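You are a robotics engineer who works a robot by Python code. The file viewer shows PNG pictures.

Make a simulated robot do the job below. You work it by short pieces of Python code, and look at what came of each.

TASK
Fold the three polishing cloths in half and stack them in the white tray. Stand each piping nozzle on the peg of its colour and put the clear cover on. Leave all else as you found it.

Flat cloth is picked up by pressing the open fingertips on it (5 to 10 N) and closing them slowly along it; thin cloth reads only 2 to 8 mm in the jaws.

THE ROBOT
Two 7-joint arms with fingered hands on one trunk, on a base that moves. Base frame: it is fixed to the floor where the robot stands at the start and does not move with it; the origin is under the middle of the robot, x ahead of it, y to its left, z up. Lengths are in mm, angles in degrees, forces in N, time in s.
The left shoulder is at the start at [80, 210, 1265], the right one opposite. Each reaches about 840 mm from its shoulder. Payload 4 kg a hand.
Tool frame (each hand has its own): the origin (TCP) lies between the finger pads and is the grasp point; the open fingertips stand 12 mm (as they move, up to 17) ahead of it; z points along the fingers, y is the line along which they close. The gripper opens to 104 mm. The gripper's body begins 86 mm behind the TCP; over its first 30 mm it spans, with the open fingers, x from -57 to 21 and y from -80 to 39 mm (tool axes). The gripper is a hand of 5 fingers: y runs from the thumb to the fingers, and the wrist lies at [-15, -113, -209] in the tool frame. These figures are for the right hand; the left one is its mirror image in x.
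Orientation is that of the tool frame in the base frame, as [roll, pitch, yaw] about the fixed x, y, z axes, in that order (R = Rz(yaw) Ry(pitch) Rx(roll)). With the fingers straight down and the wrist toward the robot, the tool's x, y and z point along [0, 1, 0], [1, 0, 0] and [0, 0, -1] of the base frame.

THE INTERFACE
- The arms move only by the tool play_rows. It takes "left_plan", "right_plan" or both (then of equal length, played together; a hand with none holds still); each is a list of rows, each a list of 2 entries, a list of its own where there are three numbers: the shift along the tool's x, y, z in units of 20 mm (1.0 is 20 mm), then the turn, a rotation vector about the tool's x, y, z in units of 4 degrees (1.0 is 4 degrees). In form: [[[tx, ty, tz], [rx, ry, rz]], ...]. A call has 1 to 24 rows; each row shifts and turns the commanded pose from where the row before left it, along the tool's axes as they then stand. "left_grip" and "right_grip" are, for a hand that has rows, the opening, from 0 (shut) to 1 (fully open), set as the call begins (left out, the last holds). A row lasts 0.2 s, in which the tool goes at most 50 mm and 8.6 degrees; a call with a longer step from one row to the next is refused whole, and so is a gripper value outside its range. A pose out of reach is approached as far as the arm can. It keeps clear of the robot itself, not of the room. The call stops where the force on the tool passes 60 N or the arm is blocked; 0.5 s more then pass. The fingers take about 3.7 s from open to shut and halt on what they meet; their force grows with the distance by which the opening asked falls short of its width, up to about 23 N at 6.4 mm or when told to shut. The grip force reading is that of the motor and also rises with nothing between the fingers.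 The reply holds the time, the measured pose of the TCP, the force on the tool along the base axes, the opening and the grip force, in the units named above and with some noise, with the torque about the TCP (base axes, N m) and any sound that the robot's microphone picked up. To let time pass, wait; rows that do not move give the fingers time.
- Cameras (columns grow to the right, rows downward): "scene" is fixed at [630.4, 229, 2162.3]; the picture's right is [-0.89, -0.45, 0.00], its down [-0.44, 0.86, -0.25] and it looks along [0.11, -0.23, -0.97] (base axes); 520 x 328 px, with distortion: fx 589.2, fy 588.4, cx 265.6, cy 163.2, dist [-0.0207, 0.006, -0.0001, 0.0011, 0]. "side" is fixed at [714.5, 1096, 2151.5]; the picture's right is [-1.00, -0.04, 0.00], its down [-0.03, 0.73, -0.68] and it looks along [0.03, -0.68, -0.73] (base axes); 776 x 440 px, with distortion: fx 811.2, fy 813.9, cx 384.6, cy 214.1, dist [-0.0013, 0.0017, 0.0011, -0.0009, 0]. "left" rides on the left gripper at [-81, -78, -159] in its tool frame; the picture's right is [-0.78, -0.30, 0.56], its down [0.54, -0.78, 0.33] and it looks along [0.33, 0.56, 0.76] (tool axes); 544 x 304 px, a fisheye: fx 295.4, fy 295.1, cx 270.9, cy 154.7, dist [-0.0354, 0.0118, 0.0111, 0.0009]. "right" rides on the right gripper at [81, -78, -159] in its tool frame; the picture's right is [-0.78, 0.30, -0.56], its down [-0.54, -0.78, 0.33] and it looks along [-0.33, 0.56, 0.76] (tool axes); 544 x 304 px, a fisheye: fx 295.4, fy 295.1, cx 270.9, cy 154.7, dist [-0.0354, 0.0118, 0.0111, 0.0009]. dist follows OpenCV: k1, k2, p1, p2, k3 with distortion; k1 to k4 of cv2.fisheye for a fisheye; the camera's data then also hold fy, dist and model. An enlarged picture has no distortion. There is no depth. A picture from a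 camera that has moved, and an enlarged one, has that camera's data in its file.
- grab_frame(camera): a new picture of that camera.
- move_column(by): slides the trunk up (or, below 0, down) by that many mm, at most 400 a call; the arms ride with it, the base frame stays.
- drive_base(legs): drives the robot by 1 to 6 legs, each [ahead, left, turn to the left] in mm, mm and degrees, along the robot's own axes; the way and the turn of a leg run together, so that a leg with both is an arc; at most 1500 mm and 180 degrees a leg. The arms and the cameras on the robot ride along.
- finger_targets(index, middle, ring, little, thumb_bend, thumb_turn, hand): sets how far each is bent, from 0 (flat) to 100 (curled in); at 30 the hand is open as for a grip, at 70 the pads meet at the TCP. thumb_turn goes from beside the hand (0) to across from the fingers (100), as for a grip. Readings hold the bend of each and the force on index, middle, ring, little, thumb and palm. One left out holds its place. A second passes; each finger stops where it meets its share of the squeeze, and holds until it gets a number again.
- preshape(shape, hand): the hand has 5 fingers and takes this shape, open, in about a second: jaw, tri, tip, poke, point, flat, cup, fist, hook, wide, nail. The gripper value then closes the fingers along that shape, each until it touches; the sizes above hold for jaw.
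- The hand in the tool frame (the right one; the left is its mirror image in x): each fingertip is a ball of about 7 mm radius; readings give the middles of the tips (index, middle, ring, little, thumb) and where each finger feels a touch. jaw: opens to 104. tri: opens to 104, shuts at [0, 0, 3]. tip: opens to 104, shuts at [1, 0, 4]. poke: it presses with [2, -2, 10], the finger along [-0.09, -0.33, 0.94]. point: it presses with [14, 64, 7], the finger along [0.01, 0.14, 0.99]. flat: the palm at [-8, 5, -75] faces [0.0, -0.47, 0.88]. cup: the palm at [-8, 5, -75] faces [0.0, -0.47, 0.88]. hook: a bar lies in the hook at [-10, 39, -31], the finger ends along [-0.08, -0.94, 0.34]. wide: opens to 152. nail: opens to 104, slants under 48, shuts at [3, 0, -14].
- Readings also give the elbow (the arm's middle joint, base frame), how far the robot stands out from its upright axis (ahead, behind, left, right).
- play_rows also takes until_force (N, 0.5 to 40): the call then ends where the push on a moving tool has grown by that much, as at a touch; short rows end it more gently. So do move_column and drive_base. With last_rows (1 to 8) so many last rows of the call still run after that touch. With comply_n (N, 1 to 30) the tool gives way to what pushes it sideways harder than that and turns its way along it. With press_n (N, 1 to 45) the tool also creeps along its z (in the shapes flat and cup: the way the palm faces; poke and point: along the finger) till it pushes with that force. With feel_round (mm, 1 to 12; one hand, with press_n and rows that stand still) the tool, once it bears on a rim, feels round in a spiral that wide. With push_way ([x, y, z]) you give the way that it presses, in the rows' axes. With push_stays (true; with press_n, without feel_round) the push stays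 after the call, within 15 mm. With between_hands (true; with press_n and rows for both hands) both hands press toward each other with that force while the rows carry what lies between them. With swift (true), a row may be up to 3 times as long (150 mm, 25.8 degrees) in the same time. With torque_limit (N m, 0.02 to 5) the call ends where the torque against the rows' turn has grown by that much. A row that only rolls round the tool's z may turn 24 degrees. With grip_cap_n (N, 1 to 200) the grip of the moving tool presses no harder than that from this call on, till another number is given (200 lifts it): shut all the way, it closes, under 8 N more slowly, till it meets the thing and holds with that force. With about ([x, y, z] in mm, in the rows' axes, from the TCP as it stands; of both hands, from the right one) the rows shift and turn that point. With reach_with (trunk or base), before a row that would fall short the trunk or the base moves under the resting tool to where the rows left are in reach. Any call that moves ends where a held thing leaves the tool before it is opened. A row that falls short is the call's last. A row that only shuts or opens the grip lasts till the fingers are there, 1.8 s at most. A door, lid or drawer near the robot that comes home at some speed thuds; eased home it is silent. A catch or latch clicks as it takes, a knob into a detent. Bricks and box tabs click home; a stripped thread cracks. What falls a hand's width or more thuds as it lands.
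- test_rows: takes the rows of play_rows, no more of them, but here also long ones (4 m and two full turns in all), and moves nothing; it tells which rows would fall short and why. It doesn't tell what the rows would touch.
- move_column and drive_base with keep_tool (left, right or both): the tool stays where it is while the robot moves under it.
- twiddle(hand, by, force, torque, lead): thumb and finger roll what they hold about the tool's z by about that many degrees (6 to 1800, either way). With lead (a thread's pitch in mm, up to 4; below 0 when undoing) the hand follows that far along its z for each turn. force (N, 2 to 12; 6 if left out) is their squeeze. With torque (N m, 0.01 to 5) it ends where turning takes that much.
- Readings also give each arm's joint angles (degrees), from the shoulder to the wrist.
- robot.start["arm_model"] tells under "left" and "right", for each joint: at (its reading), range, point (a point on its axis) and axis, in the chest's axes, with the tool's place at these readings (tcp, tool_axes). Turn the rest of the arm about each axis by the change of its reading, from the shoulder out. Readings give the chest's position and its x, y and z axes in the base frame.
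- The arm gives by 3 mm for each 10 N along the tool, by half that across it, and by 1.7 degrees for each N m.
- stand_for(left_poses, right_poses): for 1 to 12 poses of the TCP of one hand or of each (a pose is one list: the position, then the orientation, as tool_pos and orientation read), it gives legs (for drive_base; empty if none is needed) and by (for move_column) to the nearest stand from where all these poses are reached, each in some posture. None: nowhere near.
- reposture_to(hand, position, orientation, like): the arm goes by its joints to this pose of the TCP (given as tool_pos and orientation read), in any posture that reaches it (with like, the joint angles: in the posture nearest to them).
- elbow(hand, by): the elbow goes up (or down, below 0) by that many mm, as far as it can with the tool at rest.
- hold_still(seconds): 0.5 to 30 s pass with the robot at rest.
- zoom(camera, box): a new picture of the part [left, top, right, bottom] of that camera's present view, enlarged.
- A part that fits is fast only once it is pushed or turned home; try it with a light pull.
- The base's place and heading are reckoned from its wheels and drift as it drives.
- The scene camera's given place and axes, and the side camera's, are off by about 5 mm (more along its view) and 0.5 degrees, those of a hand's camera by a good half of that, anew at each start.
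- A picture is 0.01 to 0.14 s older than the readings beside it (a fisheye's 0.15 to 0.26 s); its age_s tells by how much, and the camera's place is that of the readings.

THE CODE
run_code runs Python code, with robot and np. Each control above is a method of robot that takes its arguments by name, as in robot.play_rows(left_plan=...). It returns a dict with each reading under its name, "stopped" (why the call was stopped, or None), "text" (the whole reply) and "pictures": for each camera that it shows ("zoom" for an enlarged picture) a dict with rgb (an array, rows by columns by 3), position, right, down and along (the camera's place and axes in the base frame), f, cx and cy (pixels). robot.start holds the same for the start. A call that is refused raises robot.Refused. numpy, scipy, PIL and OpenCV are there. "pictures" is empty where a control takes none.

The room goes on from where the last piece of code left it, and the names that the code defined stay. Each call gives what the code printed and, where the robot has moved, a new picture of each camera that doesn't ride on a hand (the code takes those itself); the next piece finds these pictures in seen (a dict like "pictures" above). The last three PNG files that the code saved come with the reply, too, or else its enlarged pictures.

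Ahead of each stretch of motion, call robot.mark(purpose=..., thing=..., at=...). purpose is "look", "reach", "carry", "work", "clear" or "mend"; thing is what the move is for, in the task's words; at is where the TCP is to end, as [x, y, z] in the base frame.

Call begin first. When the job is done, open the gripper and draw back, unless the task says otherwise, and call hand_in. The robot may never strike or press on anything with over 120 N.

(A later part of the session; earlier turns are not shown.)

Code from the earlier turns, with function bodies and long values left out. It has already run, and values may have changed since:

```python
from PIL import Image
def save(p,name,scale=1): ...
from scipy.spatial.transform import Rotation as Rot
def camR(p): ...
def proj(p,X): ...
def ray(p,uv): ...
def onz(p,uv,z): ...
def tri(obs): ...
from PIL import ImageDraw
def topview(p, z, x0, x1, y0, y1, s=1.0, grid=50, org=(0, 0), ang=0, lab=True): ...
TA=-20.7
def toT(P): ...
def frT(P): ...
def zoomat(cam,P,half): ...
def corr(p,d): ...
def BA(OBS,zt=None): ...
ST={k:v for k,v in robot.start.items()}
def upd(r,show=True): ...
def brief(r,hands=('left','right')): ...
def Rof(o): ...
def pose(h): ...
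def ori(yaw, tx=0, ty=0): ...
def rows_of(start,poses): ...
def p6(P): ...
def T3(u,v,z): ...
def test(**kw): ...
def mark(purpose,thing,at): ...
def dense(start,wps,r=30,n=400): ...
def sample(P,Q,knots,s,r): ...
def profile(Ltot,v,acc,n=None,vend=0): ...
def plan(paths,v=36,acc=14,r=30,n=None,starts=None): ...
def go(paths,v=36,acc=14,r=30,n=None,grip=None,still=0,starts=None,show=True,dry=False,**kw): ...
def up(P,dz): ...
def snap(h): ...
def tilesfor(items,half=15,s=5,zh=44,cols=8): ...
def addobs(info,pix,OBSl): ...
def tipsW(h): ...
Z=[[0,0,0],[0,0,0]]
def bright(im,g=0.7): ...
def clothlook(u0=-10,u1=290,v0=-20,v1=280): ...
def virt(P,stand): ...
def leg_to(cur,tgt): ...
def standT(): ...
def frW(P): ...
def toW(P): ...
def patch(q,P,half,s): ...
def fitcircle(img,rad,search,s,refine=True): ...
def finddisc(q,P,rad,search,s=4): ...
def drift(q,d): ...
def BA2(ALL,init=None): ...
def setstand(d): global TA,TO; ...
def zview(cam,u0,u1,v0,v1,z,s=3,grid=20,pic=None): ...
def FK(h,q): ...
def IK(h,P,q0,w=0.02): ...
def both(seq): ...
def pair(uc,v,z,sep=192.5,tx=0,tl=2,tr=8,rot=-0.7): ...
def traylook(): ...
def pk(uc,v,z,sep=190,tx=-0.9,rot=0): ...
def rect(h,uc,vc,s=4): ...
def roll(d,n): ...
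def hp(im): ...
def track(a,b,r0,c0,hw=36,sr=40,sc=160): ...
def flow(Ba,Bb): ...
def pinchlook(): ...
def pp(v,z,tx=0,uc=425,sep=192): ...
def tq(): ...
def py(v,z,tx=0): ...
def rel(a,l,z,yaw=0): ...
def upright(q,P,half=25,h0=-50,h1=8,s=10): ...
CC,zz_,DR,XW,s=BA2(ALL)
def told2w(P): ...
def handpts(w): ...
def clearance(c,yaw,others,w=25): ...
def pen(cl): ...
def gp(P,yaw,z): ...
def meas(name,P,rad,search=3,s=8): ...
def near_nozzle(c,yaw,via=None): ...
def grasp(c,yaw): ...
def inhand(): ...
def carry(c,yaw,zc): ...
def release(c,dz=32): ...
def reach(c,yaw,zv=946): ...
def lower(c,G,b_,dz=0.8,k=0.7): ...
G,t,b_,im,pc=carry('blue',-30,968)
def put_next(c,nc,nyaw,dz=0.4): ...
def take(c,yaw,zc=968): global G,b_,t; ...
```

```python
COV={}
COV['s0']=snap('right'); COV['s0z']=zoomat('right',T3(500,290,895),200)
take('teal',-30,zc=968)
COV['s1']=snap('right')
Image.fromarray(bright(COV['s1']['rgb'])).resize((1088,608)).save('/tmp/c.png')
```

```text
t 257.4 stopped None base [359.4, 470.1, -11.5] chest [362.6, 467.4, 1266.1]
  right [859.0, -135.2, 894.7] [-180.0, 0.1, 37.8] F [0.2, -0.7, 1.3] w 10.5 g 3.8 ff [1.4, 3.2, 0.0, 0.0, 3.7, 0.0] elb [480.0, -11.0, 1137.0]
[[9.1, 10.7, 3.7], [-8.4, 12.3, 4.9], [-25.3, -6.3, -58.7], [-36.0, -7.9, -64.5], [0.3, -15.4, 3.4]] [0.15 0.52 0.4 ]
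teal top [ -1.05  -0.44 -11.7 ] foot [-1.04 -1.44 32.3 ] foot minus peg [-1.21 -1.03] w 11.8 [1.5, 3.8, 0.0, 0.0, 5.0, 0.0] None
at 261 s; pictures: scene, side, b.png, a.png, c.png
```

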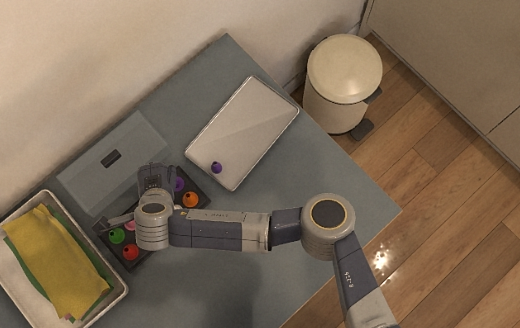

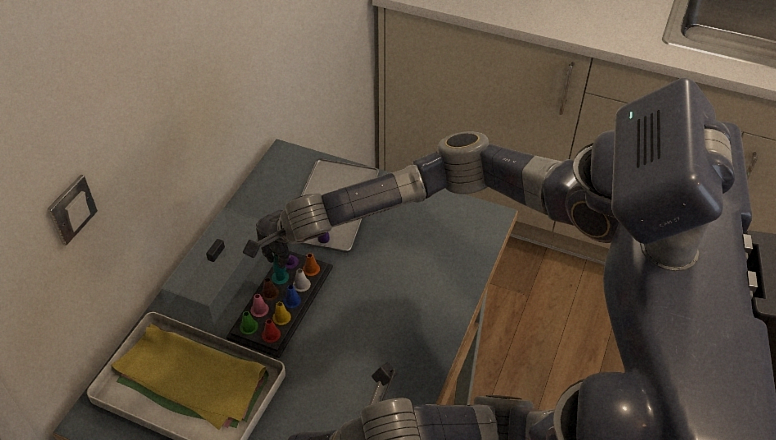

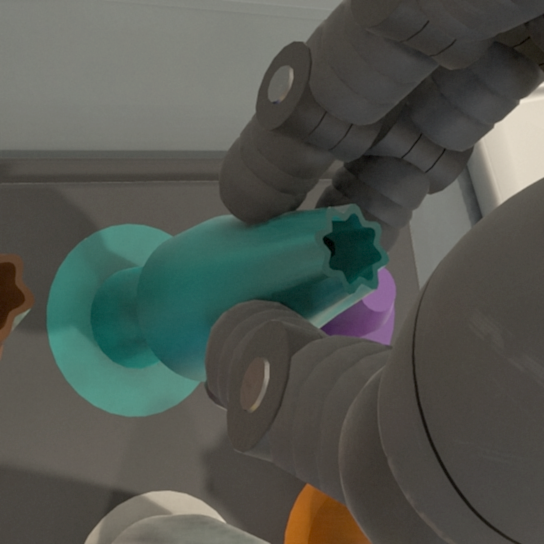

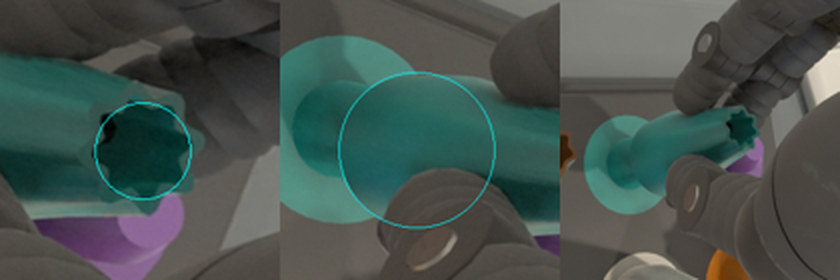

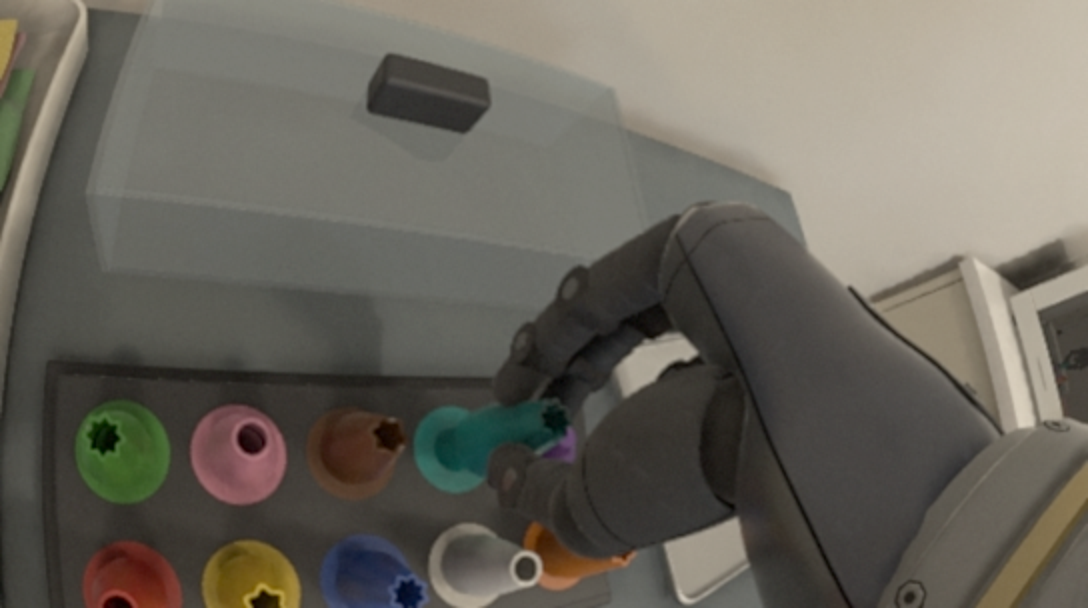

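```python
def covshots(tag):
    for nm,P,h in [('h',(507,398,932),70),('fl',(453,512,895),90),('fr',(453,284,895),90),('all',(490,398,900),260),('bl',(560,512,900),90),('br',(560,284,900),90)]:
        try: COV[tag+nm]=zoomat('right',T3(*P),h)
        except Exception as e: print(nm,e)
covshots('s1')
d=put_next('teal','purple',-30,dz=0.3)
```

```text
t 262.1 stopped None base [359.4, 470.1, -11.5] chest [363.3, 468.0, 1265.7]
  right [954.5, 94.2, 909.0] [-180.0, 0.2, 37.8] F [0.7, 0.6, 0.6] w 11.8 g 5.3 ff [1.6, 3.9, 0.1, 0.0, 5.1, 0.0] elb [596.0, 57.0, 1145.0]
off [0.24 0.15 0.1 ]
released 27.9 27.9 None
purple seen minus map [0.31 0.26] hand off [-0.24  0.31 -0.1 ] w 27.9 None
at 267 s; pictures: scene, side, c.png, a.png, b.png
```

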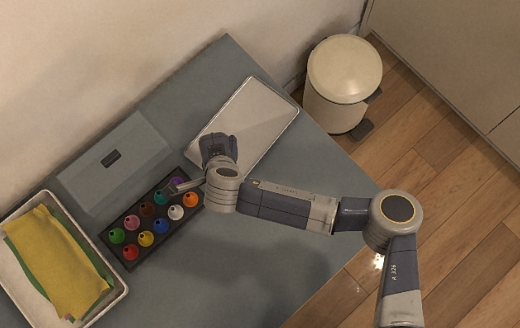

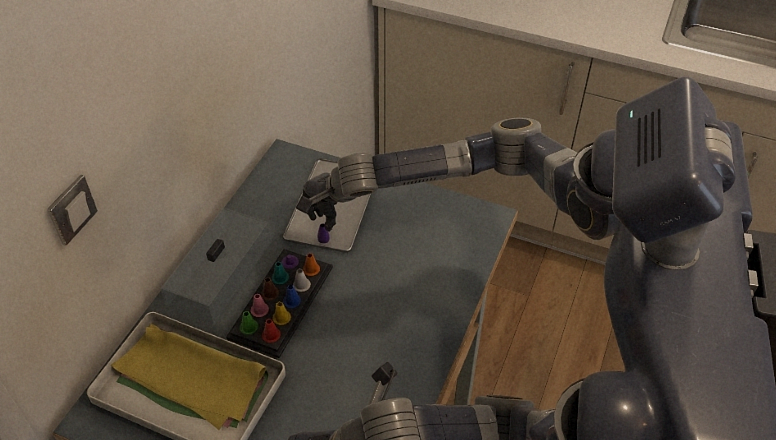

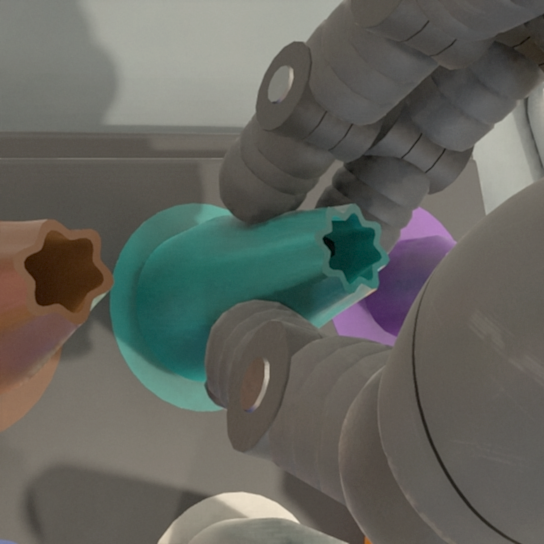

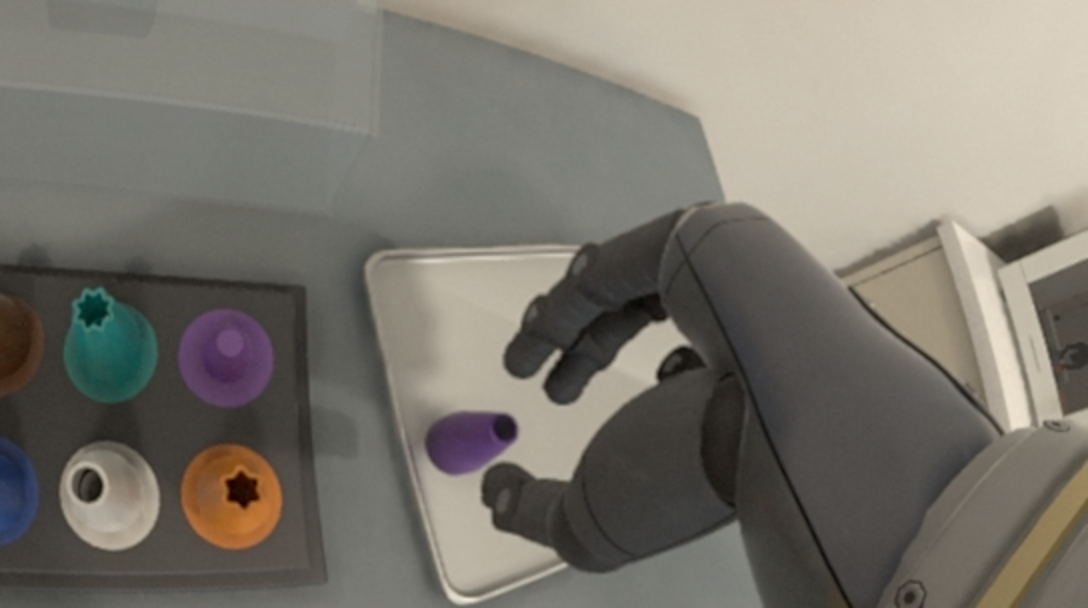

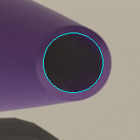

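```python
COV['s2']=snap('right')
for nm,P,h in [('fr',(453,284,895),90),('bdfar',(412,299,872),50),('bdnear',(308,299,872),50)]:
    COV['s2'+nm]=zoomat('right',T3(*P),h)
take('purple',-30,zc=964)
COV['s3']=snap('right'); covshots('s3')
for nm,P,h in [('bdfl',(412,527,872),50),('bdnl',(308,527,872),50)]:
    try: COV['s3'+nm]=zoomat('right',T3(*P),h)
    except Exception as e: print(e)
Image.fromarray(bright(COV['s3']['rgb'])).resize((1088,608)).save('/tmp/c.png')
```

```text
t 270.4 stopped None base [359.4, 470.1, -11.5] chest [362.5, 467.8, 1267.0]
  right [873.2, -17.7, 894.7] [-180.0, 0.0, 37.5] F [-0.3, -0.1, 2.8] w 12.2 g 5.1 ff [1.3, 2.9, 0.0, 0.0, 4.0, 0.1] elb [497.0, -0.0, 1128.0]
[[9.1, 12.0, 4.1], [-9.0, 12.0, 3.6], [-25.0, -5.2, -61.5], [-36.7, -6.8, -67.8], [-1.1, -14.5, 3.2]] [0.06 0.21 0.4 ]
purple top [ -0.2   0.1 -11.7] foot [ 1.18 -0.22 32.31] foot minus peg [1.49 0.72] w 10.1 [1.6, 3.3, 0.1, 0.0, 4.5, 0.0] None
at 273 s; pictures: scene, side, b.png, a.png, c.png
```

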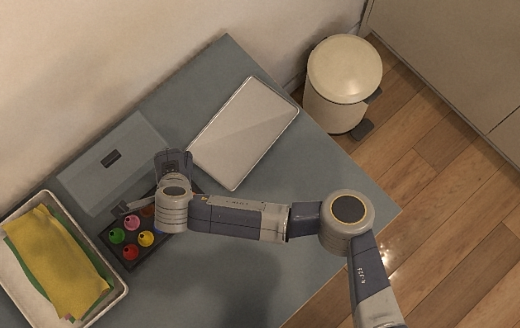

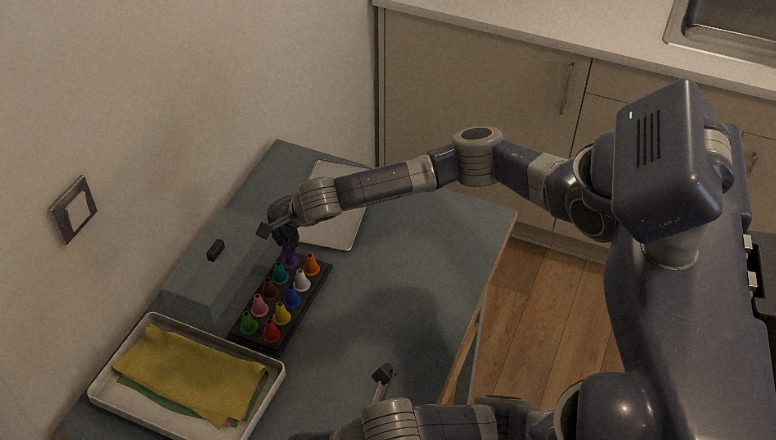

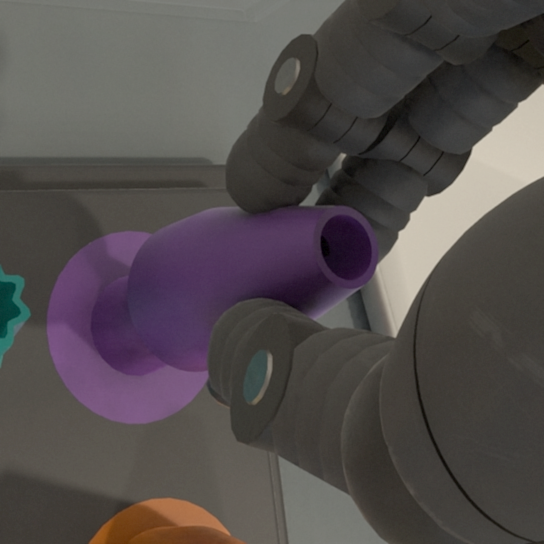

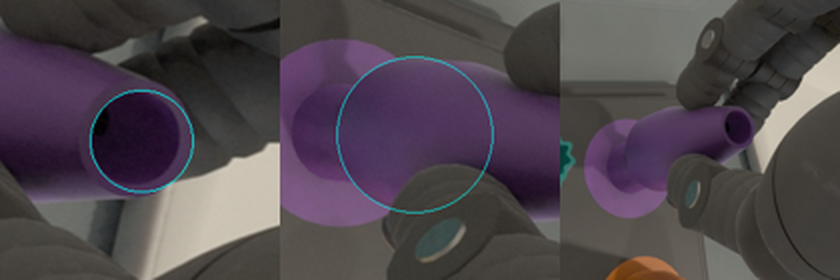

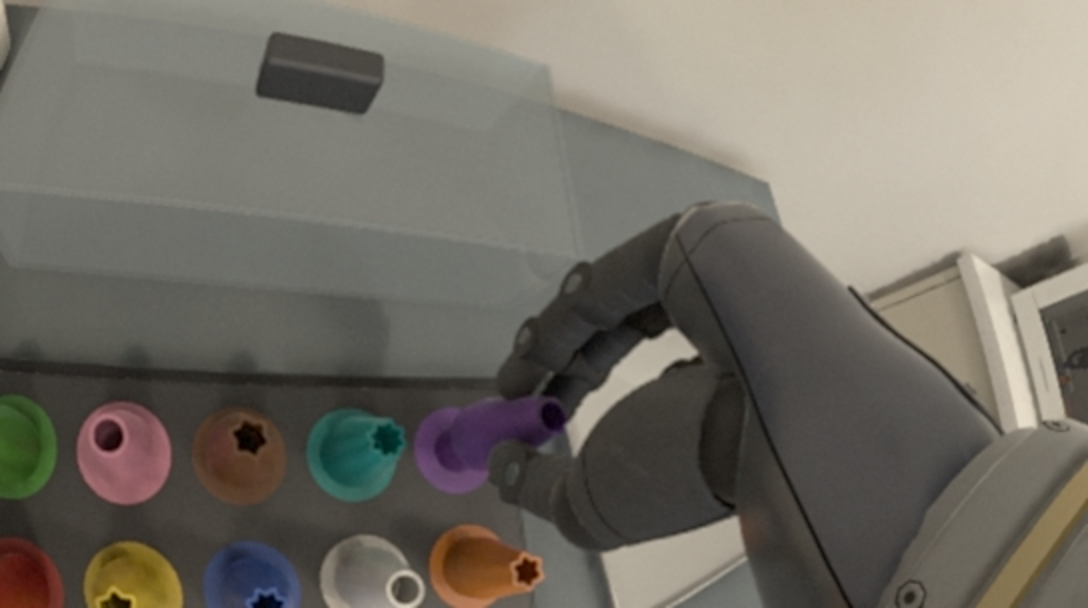

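```python
tg=lower('purple',G,b_,dz=0.4,k=1.0)
assert ST['right_force'][2]<6
release('purple',dz=34)
def enh(rgb,lo=1,hi=99):
    g=rgb.astype(float); a,b=np.percentile(g,lo),np.percentile(g,hi); return np.clip((g-a)/(b-a)*255,0,255).astype(np.uint8)
Image.fromarray(np.hstack([enh(COV['s1h']['rgb']),enh(COV['s3h']['rgb'])])).save('/tmp/a.png')
Image.fromarray(np.hstack([enh(COV['s1fl']['rgb'],5,95),enh(COV['s2fr']['rgb'],5,95)])).save('/tmp/b.png')
Image.fromarray(np.hstack([enh(COV['s2bdfar']['rgb']),enh(COV['s2bdnear']['rgb'])])).save('/tmp/c.png')
print([ (k,v['rgb'].shape) for k,v in COV.items()])
```

```text
t 274.0 stopped None base [359.4, 470.1, -11.5] chest [362.8, 468.1, 1265.5]
  right [935.8, 53.6, 909.5] [179.7, 0.3, 37.5] F [-1.5, 0.1, 2.2] w 11.3 g 5.0 ff [1.5, 4.4, 0.0, 0.0, 4.5, 0.0] elb [571.0, 34.0, 1145.0]
off [-0.05 -0.1   0.5 ]
released 28.1 28.1 None
[('s0', (304, 544, 3)), ('s0z', (544, 544, 3)), ('s1', (304, 544, 3)), ('s1h', (544, 544, 3)), ('s1fl', (544, 544, 3)), ('s1fr', (544, 544, 3)), ('s1all', (544, 544, 3)), ('s1bl', (544, 544, 3)), ('s1br', (544, 544, 3)), ('s2', (304, 544, 3)), ('s2fr', (544, 544, 3)), ('s2bdfar', (544, 544, 3)), ('s2bdnear', (544, 544, 3)), ('s3', (304, 544, 3)), ('s3h', (544, 544, 3)), ('s3fl', (544, 544, 3)), ('s3fr', (544, 544, 3)), ('s3all', (544, 544, 3)), ('s3bl', (544, 544, 3)), ('s3br', (544, 544, 3)), ('s3bdfl', (544, 544, 3)), ('s3bdnl', (544, 544, 3))]
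at 277 s; pictures: scene, side, a.png, b.png, c.png
```

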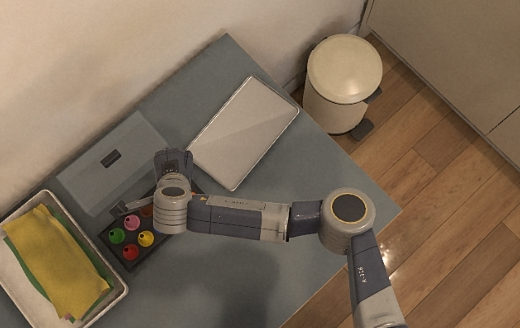

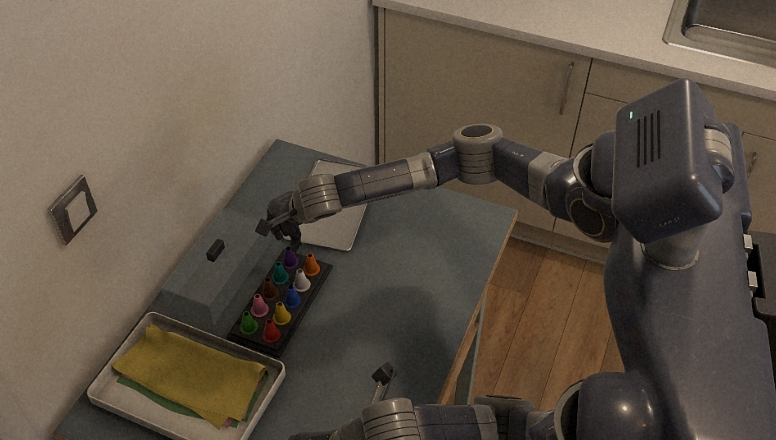

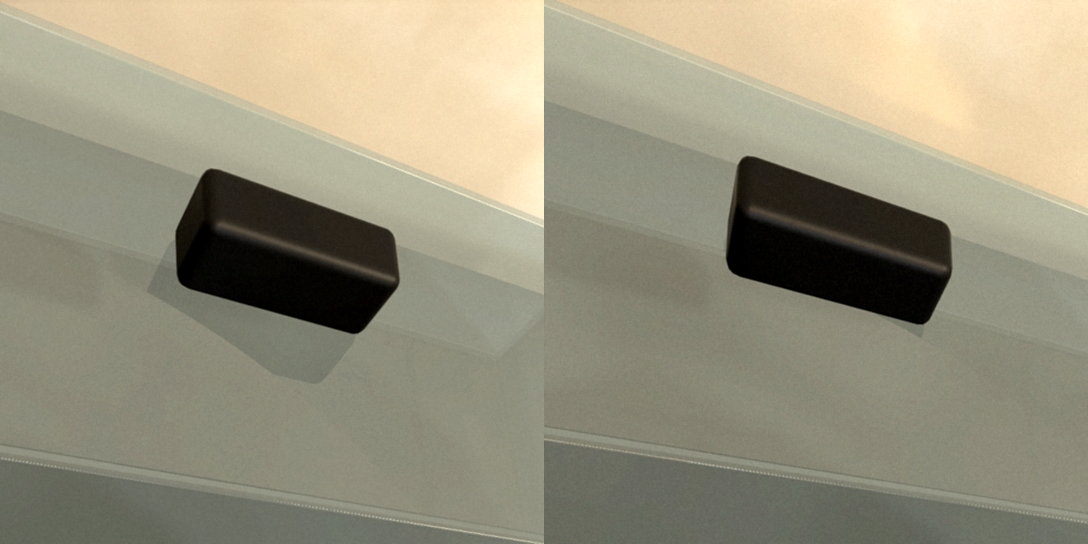

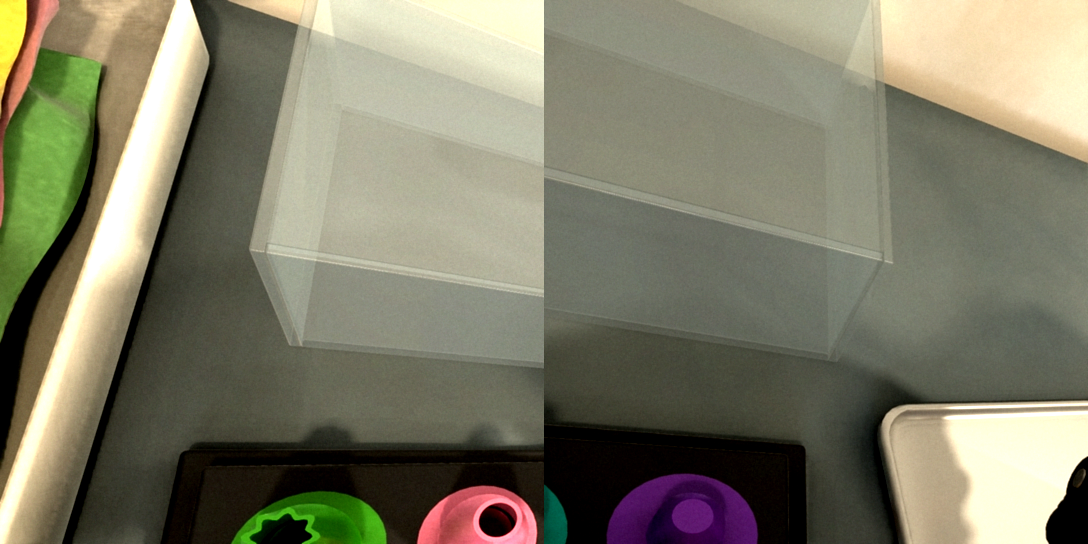

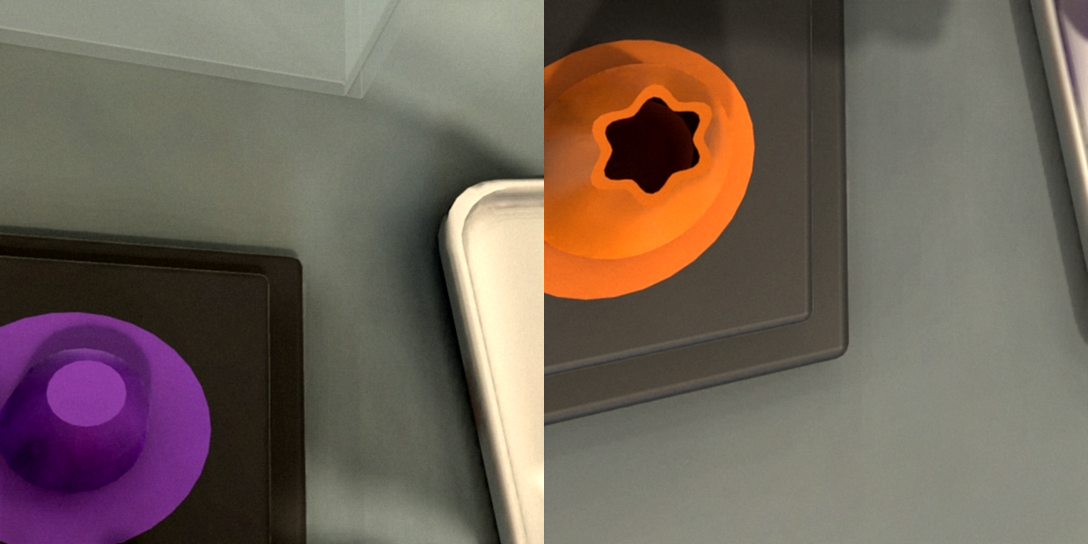

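```python
COV['s4']=snap('right'); covshots('s4')
Image.fromarray(np.hstack([enh(COV['s3fl']['rgb'],5,95),enh(COV['s3fr']['rgb'],5,95)])).save('/tmp/a.png')
Image.fromarray(np.hstack([enh(COV['s1bl']['rgb'],5,95),enh(COV['s1br']['rgb'],5,95)])).save('/tmp/b.png')
Image.fromarray(np.hstack([enh(COV['s3bdfl']['rgb']),enh(COV['s3bdnl']['rgb'])])).save('/tmp/c.png')
```

```text
at 277 s; pictures: a.png, b.png, c.png
```

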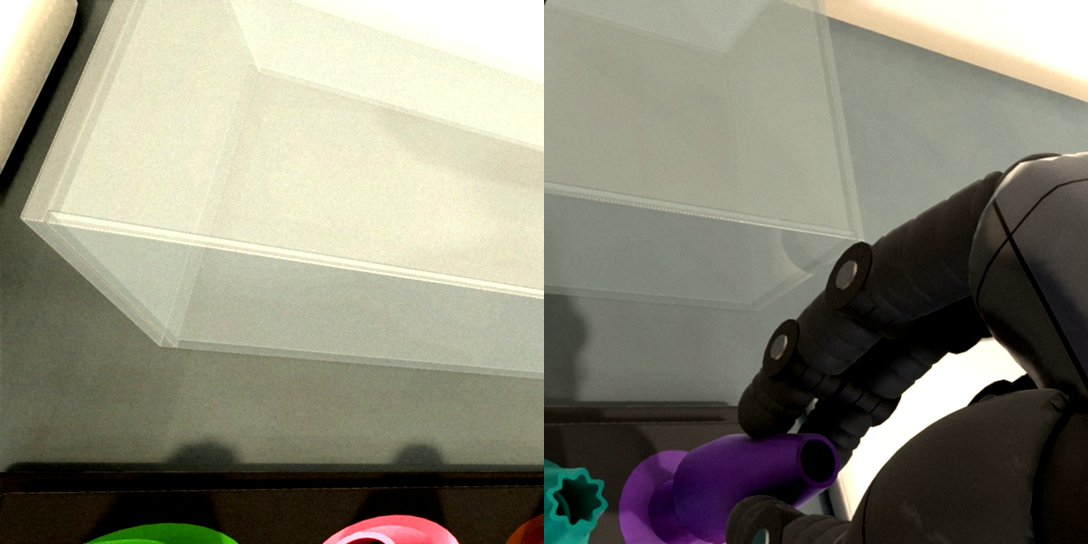

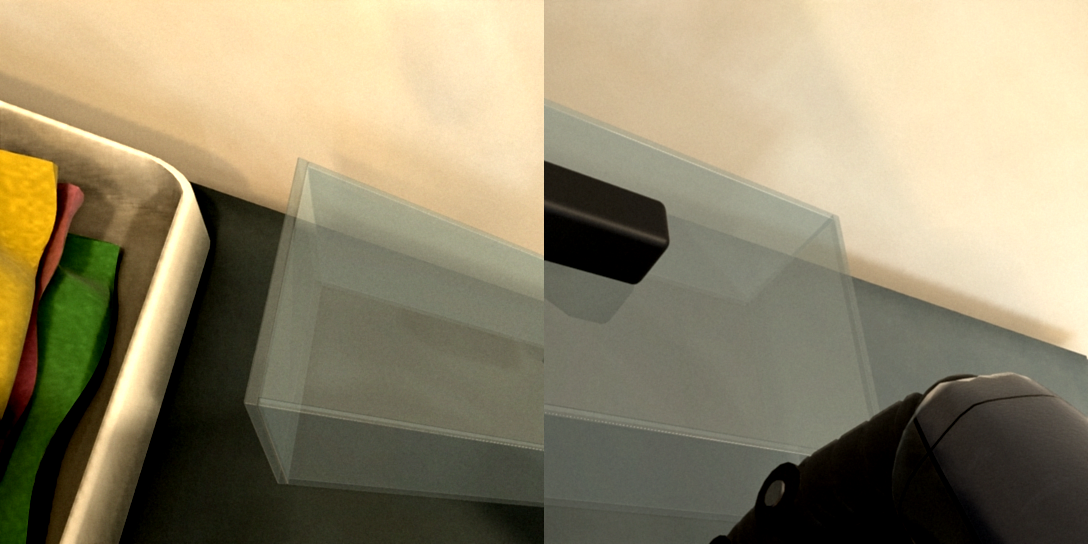

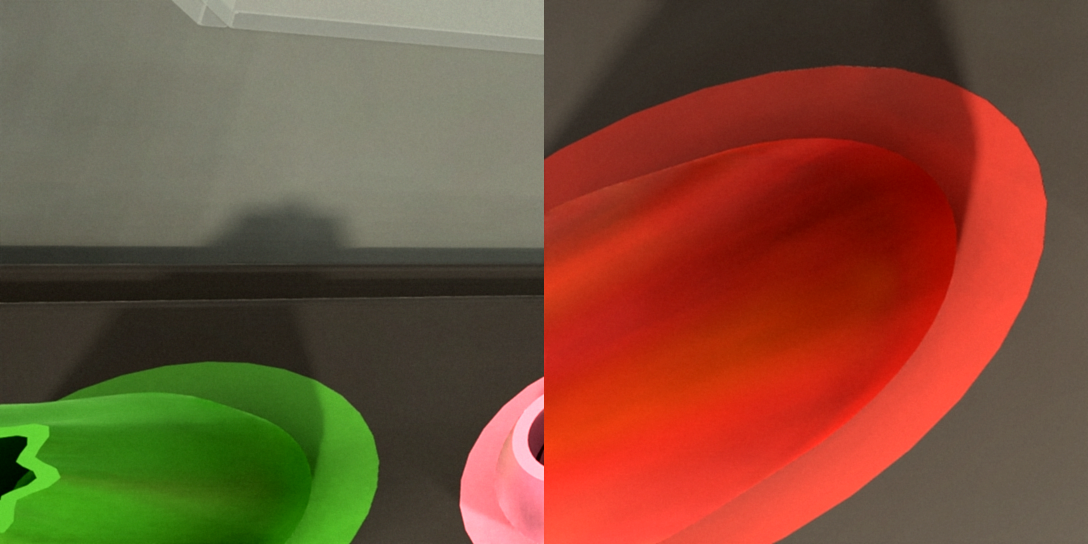

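```python
from scipy.optimize import least_squares
def cq(k): return corr(COV[k],CC['right'])
# corner ids: (su,sv,top) su=-1 front, sv=+1 left
obs=[('s1fl',(250,250),(-1,1,1)),('s1fl',(290,345),(-1,1,0)),('s2fr',(348,263),(-1,-1,1)),('s2fr',(294,361),(-1,-1,0)),('s2bdfar',(362,98),(-1,-1,0)),
     ('s3fl',(21,218),(-1,1,1)),('s3fl',(160,346),(-1,1,0)),('s3fr',(216,311),(-1,-1,0)),('s1bl',(298,157),(1,1,1)),('s1bl',(245,404),(-1,1,1)),('s1bl',(277,484),(-1,1,0)),('s1br',(295,216),(1,-1,1)),('s3bdfl',(200,26),(-1,1,0))]
def cor(x,s):
    u,v,a,W,L,z0,z1=x; a=np.radians(a); d=np.array([s[0]*W/2,s[1]*L/2]); 
    return T3(u+np.cos(a)*d[0]-np.sin(a)*d[1],v+np.sin(a)*d[0]+np.cos(a)*d[1],z1 if s[2] else z0)
def res(x):
    out=[]
    for k,uv,s in obs:
        q=cq(k); d=ray(q,uv)[0]; X=cor(x,s)-q['position']; out+=list(X-d*(X@d))
    return np.array(out+[0.5*(x[5]-860)])
f=least_squares(res,[507,398,0,108,228,860,923]); print(f.x.round(2),np.round(np.linalg.norm(f.fun[:-1].reshape(-1,3),axis=1),1)); CV=f.x
# board
for k,uv,z in [('s2bdfar',(269,277),875.5),('s2bdnear',(267,318),875.5),('s2bdfar',(301,259),870),('s2bdnear',(303,355),870),('s1fl',(183,451),870),('s1fl',(203,464),875.5)]:
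    print(k,uv,toT(onz(cq(k),uv,z)[0])[0].round(1))
def drawbox(k,x,col=(255,0,0),img=None):
    q=cq(k); I=Image.fromarray(enh(COV[k]['rgb'])) if img is None else img; d=ImageDraw.Draw(I)
    import itertools
    S=list(itertools.product([-1,1],[-1,1],[0,1]))
    for a in S:
        for b in S:
            if a<b and sum(i!=j for i,j in zip(a,b))==1:
                P=np.linspace(cor(x,a),cor(x,b),12); uv=proj(q,P); d.line([tuple(z) for z in uv],fill=col,width=1)
    return I
HB=[CV[0],CV[1],CV[2],16,44,CV[6],CV[6]+16]
Image.fromarray(np.hstack([np.array(drawbox(k,HB,(0,255,255))) for k in ['s1h','s3h']])).save('/tmp/a.png')
```

```text
[508.37 398.65  -0.06 107.25 230.72 860.66 921.85] [0.1 0.3 0.5 0.4 0.  0.1 0.1 0.1 0.1 0.2 0.3 0.3 0.1]
s2bdfar (269, 277) [411.7 302.3 875.5]
s2bdnear (267, 318) [313.5 301.9 875.5]
s2bdfar (301, 259) [417.5 296.3 870. ]
s2bdnear (303, 355) [306.8 295.6 870. ]
s1fl (183, 451) [415.9 530.7 870. ]
s1fl (203, 464) [410.8 524.9 875.5]
at 277 s; pictures: a.png
```

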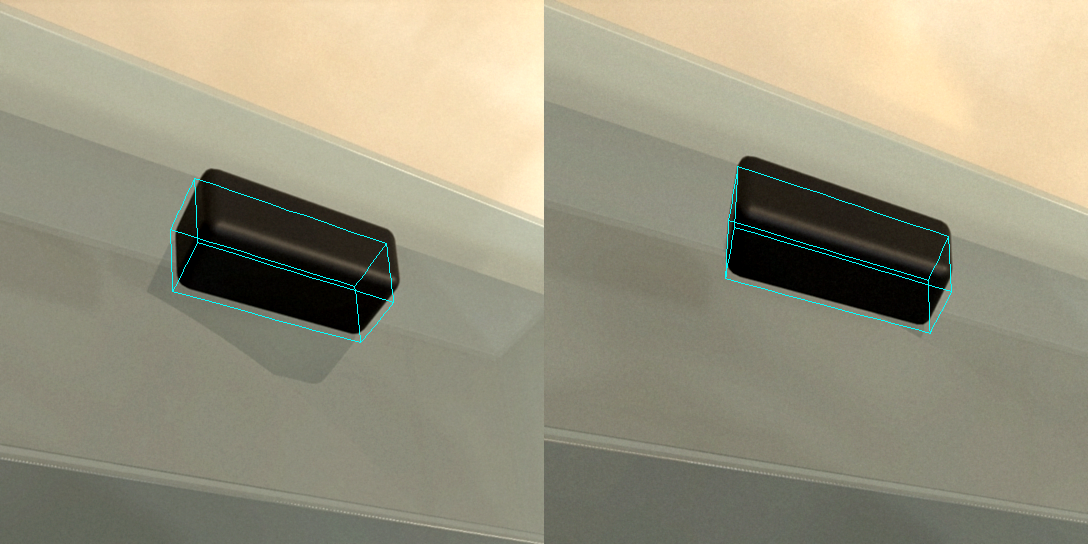

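```python
print(ST['right_fingertips'],ST['right_width'],pose('right')[0],toT(pose('right')[0]))
for k,uv in [('s3bdfl',(200,26)),('s3bdfl',(231,28)),('s3bdfl',(235,13)),('s2bdfar',(362,98)),('s2bdfar',(345,83))]:
    print(k,uv,toT(onz(cq(k),uv,860.66)[0])[0].round(1))
def covpose(u,v,a,z,tx):
    Q=ori(TA+a,tx); return (T3(u,v,z)-Q.apply([0,-1.0,3.5]),Q)   # point between the tips' middles
for tx in [0,-3,-5,-8]:
    Gc=covpose(CV[0],CV[1],CV[2],934,tx); Pc=covpose(362.0,413.5,0.25,934+9.5,tx)
    print('tx',tx); 
    t=robot.test_rows(right_plan=rows_of(pose('right'),[up(Gc,32),Gc,up(Gc,74),up(Pc,64),Pc])); print(t['text'][:500])
```

```text
[[9.0, 20.9, 3.7], [-9.3, 20.8, 2.7], [-24.7, -6.9, -55.5], [-36.7, -9.2, -61.5], [-0.2, -22.7, 3.2]] 28.1 [935.2  54.1 944. ] [[385.05 326.84 944.  ]]
s3bdfl (200, 26) [454.7 514.  860.7]
s3bdfl (231, 28) [454.8 511.  860.7]
s3bdfl (235, 13) [457.3 511.1 860.7]
s2bdfar (362, 98) [454.6 283.4 860.7]
s2bdfar (345, 83) [457.2 286.4 860.7]
tx 0
every row is in reach
right fingertips at the last pose, as now bent (base frame): [[970.0, 143.0, 943.0], [964.0, 126.0, 944.0], [932.0, 122.0, 1003.0], [926.0, 113.0, 1009.0], [927.0, 150.0, 944.0]]
tx -3
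every row is in reach
right fingertips at the last pose, as now bent (base frame): [[971.0, 143.0, 944.0], [964.0, 126.0, 945.0], [929.0, 123.0, 1003.0], [923.0, 114.0, 1009.0], [927.0, 150.0, 943.0]]
tx -5
every row is in reach
right fingertips at the last pose, as now bent (base frame): [[970.0, 143.0, 945.0], [963.0, 126.0, 946.0], [927.0, 124.0, 1002.0], [920.0, 115.0, 1008.0], [927.0, 150.0, 942.0]]
tx -8
every row is in reach
right fingertips at the last pose, as now bent (base frame): [[970.0, 143.0, 946.0], [963.0, 126.0, 947.0], [924.0, 125.0, 1002.0], [917.0, 116.0, 1007.0], [927.0, 150.0, 941.0]]
at 277 s; pictures: scene, side
```

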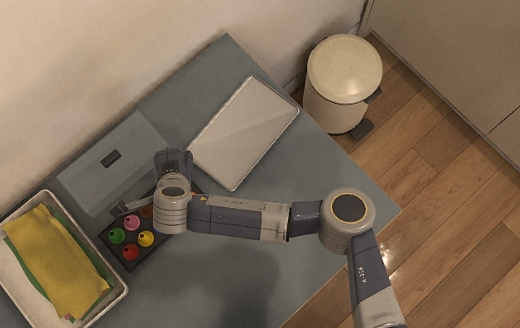

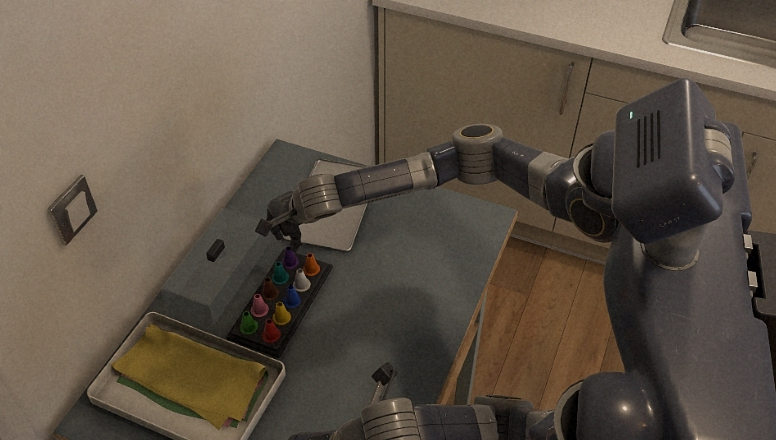

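```python
TX=-3
Gc=covpose(CV[0],CV[1],CV[2],933.5,TX); Hc=up(Gc,29)
mark('reach','clear cover',Gc[0])
p,Q=pose('right')
from scipy.spatial.transform import Slerp
Qm=Slerp([0,1],Rot.concatenate([Q,Gc[1]]))(0.5)
via=(np.array([*(p[:2]+0.5*(Hc[0][:2]-p[:2])),968]),Qm)
r=go({'right':[via,Hc]},v=32,acc=12,r=40,grip=0.38,still=2)
print(pose('right')[0]-Hc[0],ST['right_fingertips'])
COV['s5']=snap('right'); covshots('s5')
Image.fromarray(bright(COV['s5']['rgb'])).resize((1088,608)).save('/tmp/c.png')
HB=[CV[0],CV[1],CV[2],16,44,CV[6],CV[6]+20]
Image.fromarray(np.hstack([np.array(drawbox('s5h',HB,(0,255,255))),np.array(drawbox('s5all',CV))])).save('/tmp/a.png')
```

```text
t 279.8 stopped None base [359.4, 470.1, -11.5] chest [363.7, 468.0, 1265.8]
  left [839.2, 583.1, 1029.9] [179.8, 0.1, 79.3] F [0.2, -0.3, 0.8] w 23.9 g 0.0 ff [0.0, 0.0, 0.1, 0.1, 0.0, 0.1] elb [556.0, 498.0, 1025.0]
  right [1077.6, 74.2, 966.1] [176.9, 0.0, 67.6] F [-0.3, -0.5, 1.4] w 39.1 g 0.2 ff [0.0, 0.0, 0.0, 0.0, 0.0, 0.0] elb [653.0, 108.0, 1191.0]
[0.3  0.8  0.05] [[8.6, 26.1, 3.0], [-9.0, 27.0, 3.1], [-24.7, -6.9, -55.5], [-36.7, -9.2, -61.5], [0.2, -28.0, 2.6]]
at 280 s; pictures: scene, side, c.png, a.png
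```

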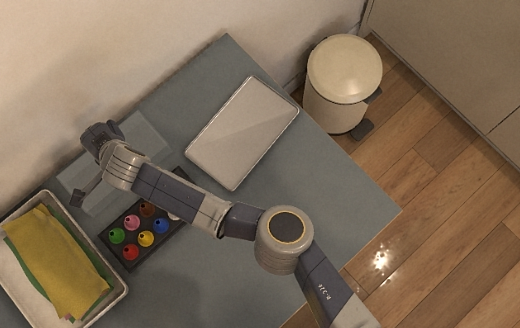

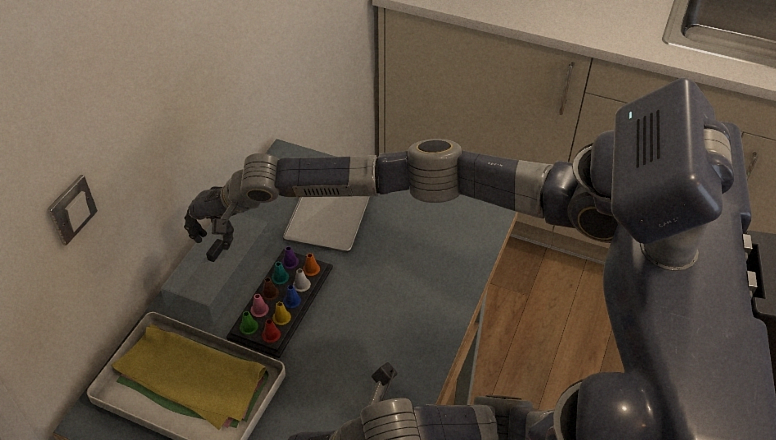

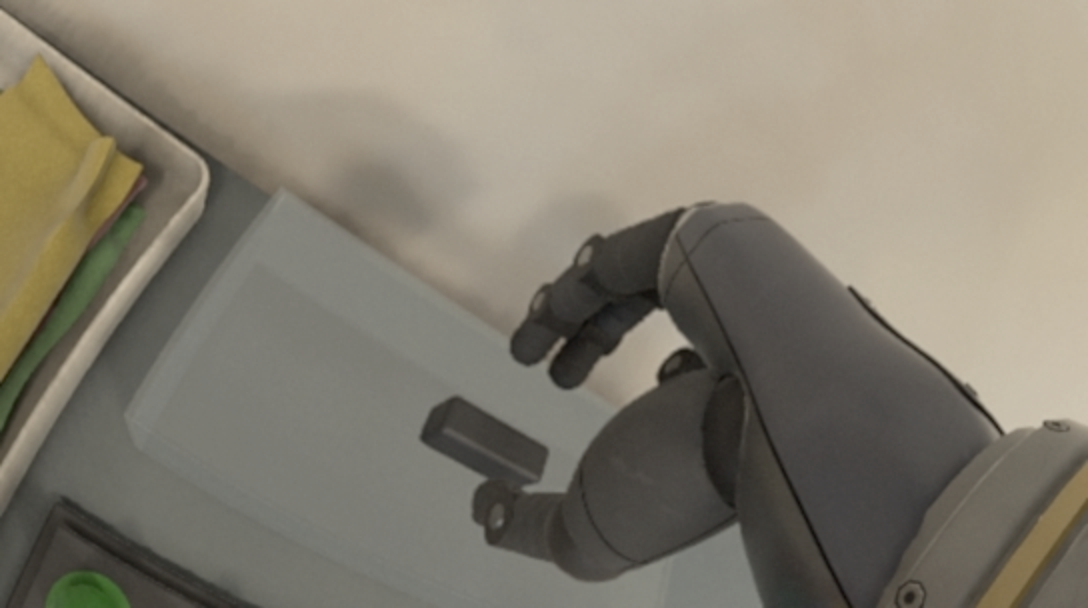

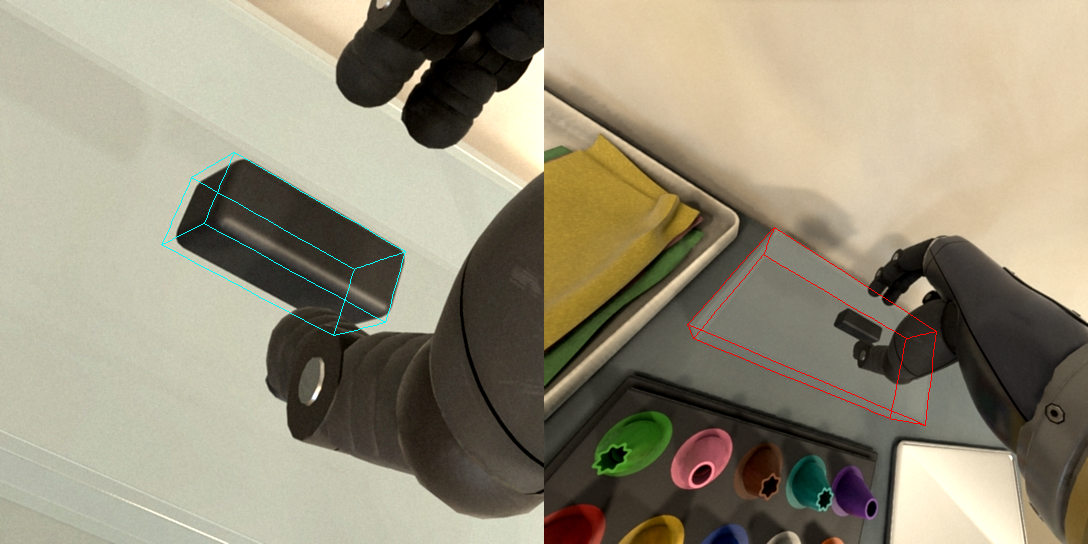

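```python
Gc=covpose(CV[0]+0.3,CV[1]-0.5,CV[2],933.8,TX)
r=go({'right':[Gc]},v=14,acc=8,show=False)
r=upd(robot.play_rows(right_plan=[Z,Z],right_grip=0.0,grip_cap_n=15),False); brief(r,('right',)); print(r['right_fingertips'],pose('right')[0]-Gc[0]); print(r['text'][-300:])
COV['s6']=snap('right'); covshots('s6')
Image.fromarray(np.hstack([np.array(drawbox('s6h',HB,(0,255,255))),np.array(drawbox('s6all',CV))])).save('/tmp/a.png')
```

```text
t 282.9 stopped None base [359.3, 470.1, -11.5] chest [363.6, 468.0, 1265.8]
  right [1077.1, 72.2, 937.6] [176.9, 0.0, 67.5] F [0.0, -0.2, -0.3] w 8.6 g 14.8 ff [8.6, 6.5, 0.0, 0.0, 15.1, 0.0] elb [655.0, 118.0, 1180.0]
[[10.4, 10.8, 3.2], [-7.5, 11.0, 3.6], [-23.7, -7.3, -61.3], [-35.2, -7.9, -68.1], [0.1, -14.0, 3.3]] [-0.29 -0.62  0.25]
urn about the tool's z of: [20.0, -20.0]
trunk travel left (down, up): [-641.0, 199.0]
robot x, y, heading: [359.3, 470.1, -11.5]
stands out: [830.0, 270.0, 300.0, 350.0]
chest position: [363.6, 468.0, 1265.8]
chest axes: [[0.9808, -0.1947, -0.0031], [0.1947, 0.9809, 0.0006], [0.0029, -0.0012, 1.0]]
at 283 s; pictures: scene, side, a.png
```

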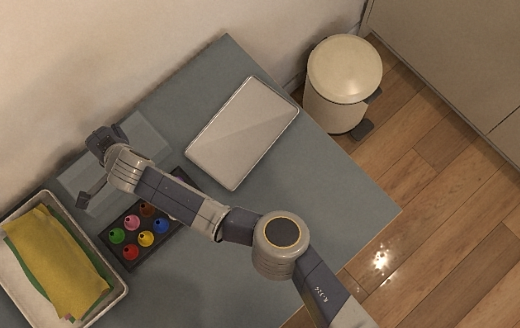

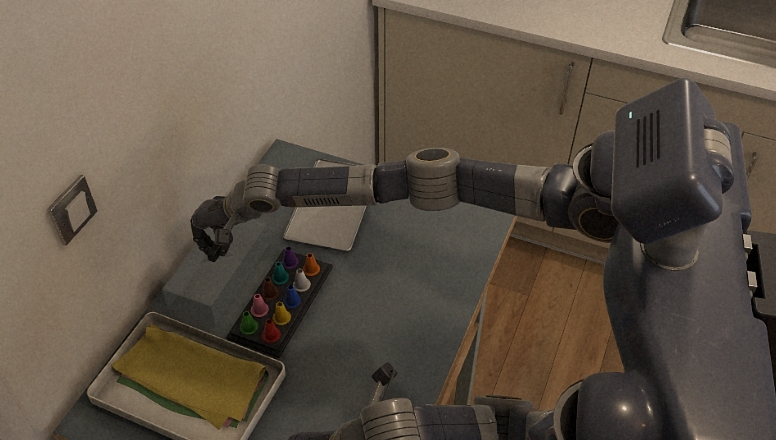

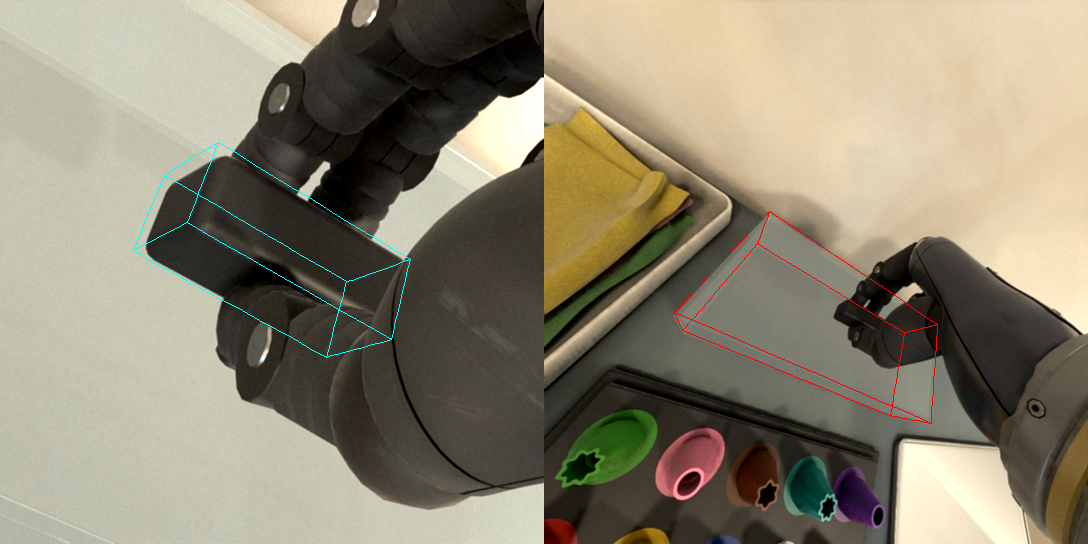

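```python
p0,Q0=pose('right')
# cover frame (table axes) in the hand
def covframe(u,v,a,z): return T3(u,v,z),Rot.from_euler('z',TA+a,degrees=True)
c0,R0=covframe(CV[0]-0.3,CV[1],CV[2],CV[5])
INH=(Q0.inv().apply(c0-p0),Q0.inv()*R0)
def handfor(u,v,a,z):
    c,Rc=covframe(u,v,a,z); Q=Rc*INH[1].inv(); return (c-Q.apply(INH[0]),Q)
BU,BV,BA=362.0,413.5,0.25
Pf=handfor(BU,BV,BA,870); mark('carry','clear cover',Pf[0])
r=go({'right':[up((p0,Q0),74),handfor(BU,BV,BA,934),handfor(BU,BV,BA,926)]},v=30,acc=9,r=22,still=3)
print(r['right_fingertips'], r.get('right_mean force'))
COV['s7']=snap('right'); COV['s7all']=zoomat('right',T3(BU,BV+20,940),260)
def cover_now():
    p,Q=pose('right'); return p+Q.apply(INH[0]),Q*INH[1]
def drawcov(k,c,Rc,col=(255,0,0),W=CV[3],L=CV[4],H=CV[6]-CV[5],I=None):
    import itertools
    q=cq(k); I=Image.fromarray(enh(COV[k]['rgb'])) if I is None else I; d=ImageDraw.Draw(I)
    S=list(itertools.product([-1,1],[-1,1],[0,1])); f=lambda s:c+Rc.apply([s[0]*W/2,s[1]*L/2,s[2]*H])
    for a in S:
        for b in S:
            if a<b and sum(i!=j for i,j in zip(a,b))==1:
                uv=proj(q,np.linspace(f(a),f(b),12)); d.line([tuple(z) for z in uv],fill=col,width=1)
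    return I
Image.fromarray(np.hstack([enh(COV['s7all']['rgb']),np.array(drawcov('s7all',*cover_now()))])).save('/tmp/a.png')
```

```text
t 286.6 stopped None base [359.4, 470.0, -11.5] chest [363.4, 467.7, 1265.6]
  left [839.3, 582.9, 1029.9] [179.8, 0.1, 79.3] F [0.4, -0.6, 0.3] w 23.9 g 0.1 ff [0.1, 0.0, 0.0, 0.0, 0.1, 0.1] elb [556.0, 498.0, 1024.0]
  right [947.5, 140.4, 1003.0] [177.1, 0.4, 68.1] F [0.0, -0.3, -1.5] w 8.6 g 15.0 ff [9.0, 7.0, 0.1, 0.0, 15.9, 0.0] elb [570.0, 18.0, 1176.0]
[[10.4, 10.8, 3.2], [-7.5, 11.0, 3.6], [-24.7, -4.8, -66.0], [-37.1, -5.0, -70.2], [1.4, -13.5, 3.2]] [0.25, 0.09, -2.05]
at 287 s; pictures: scene, side, a.png
```

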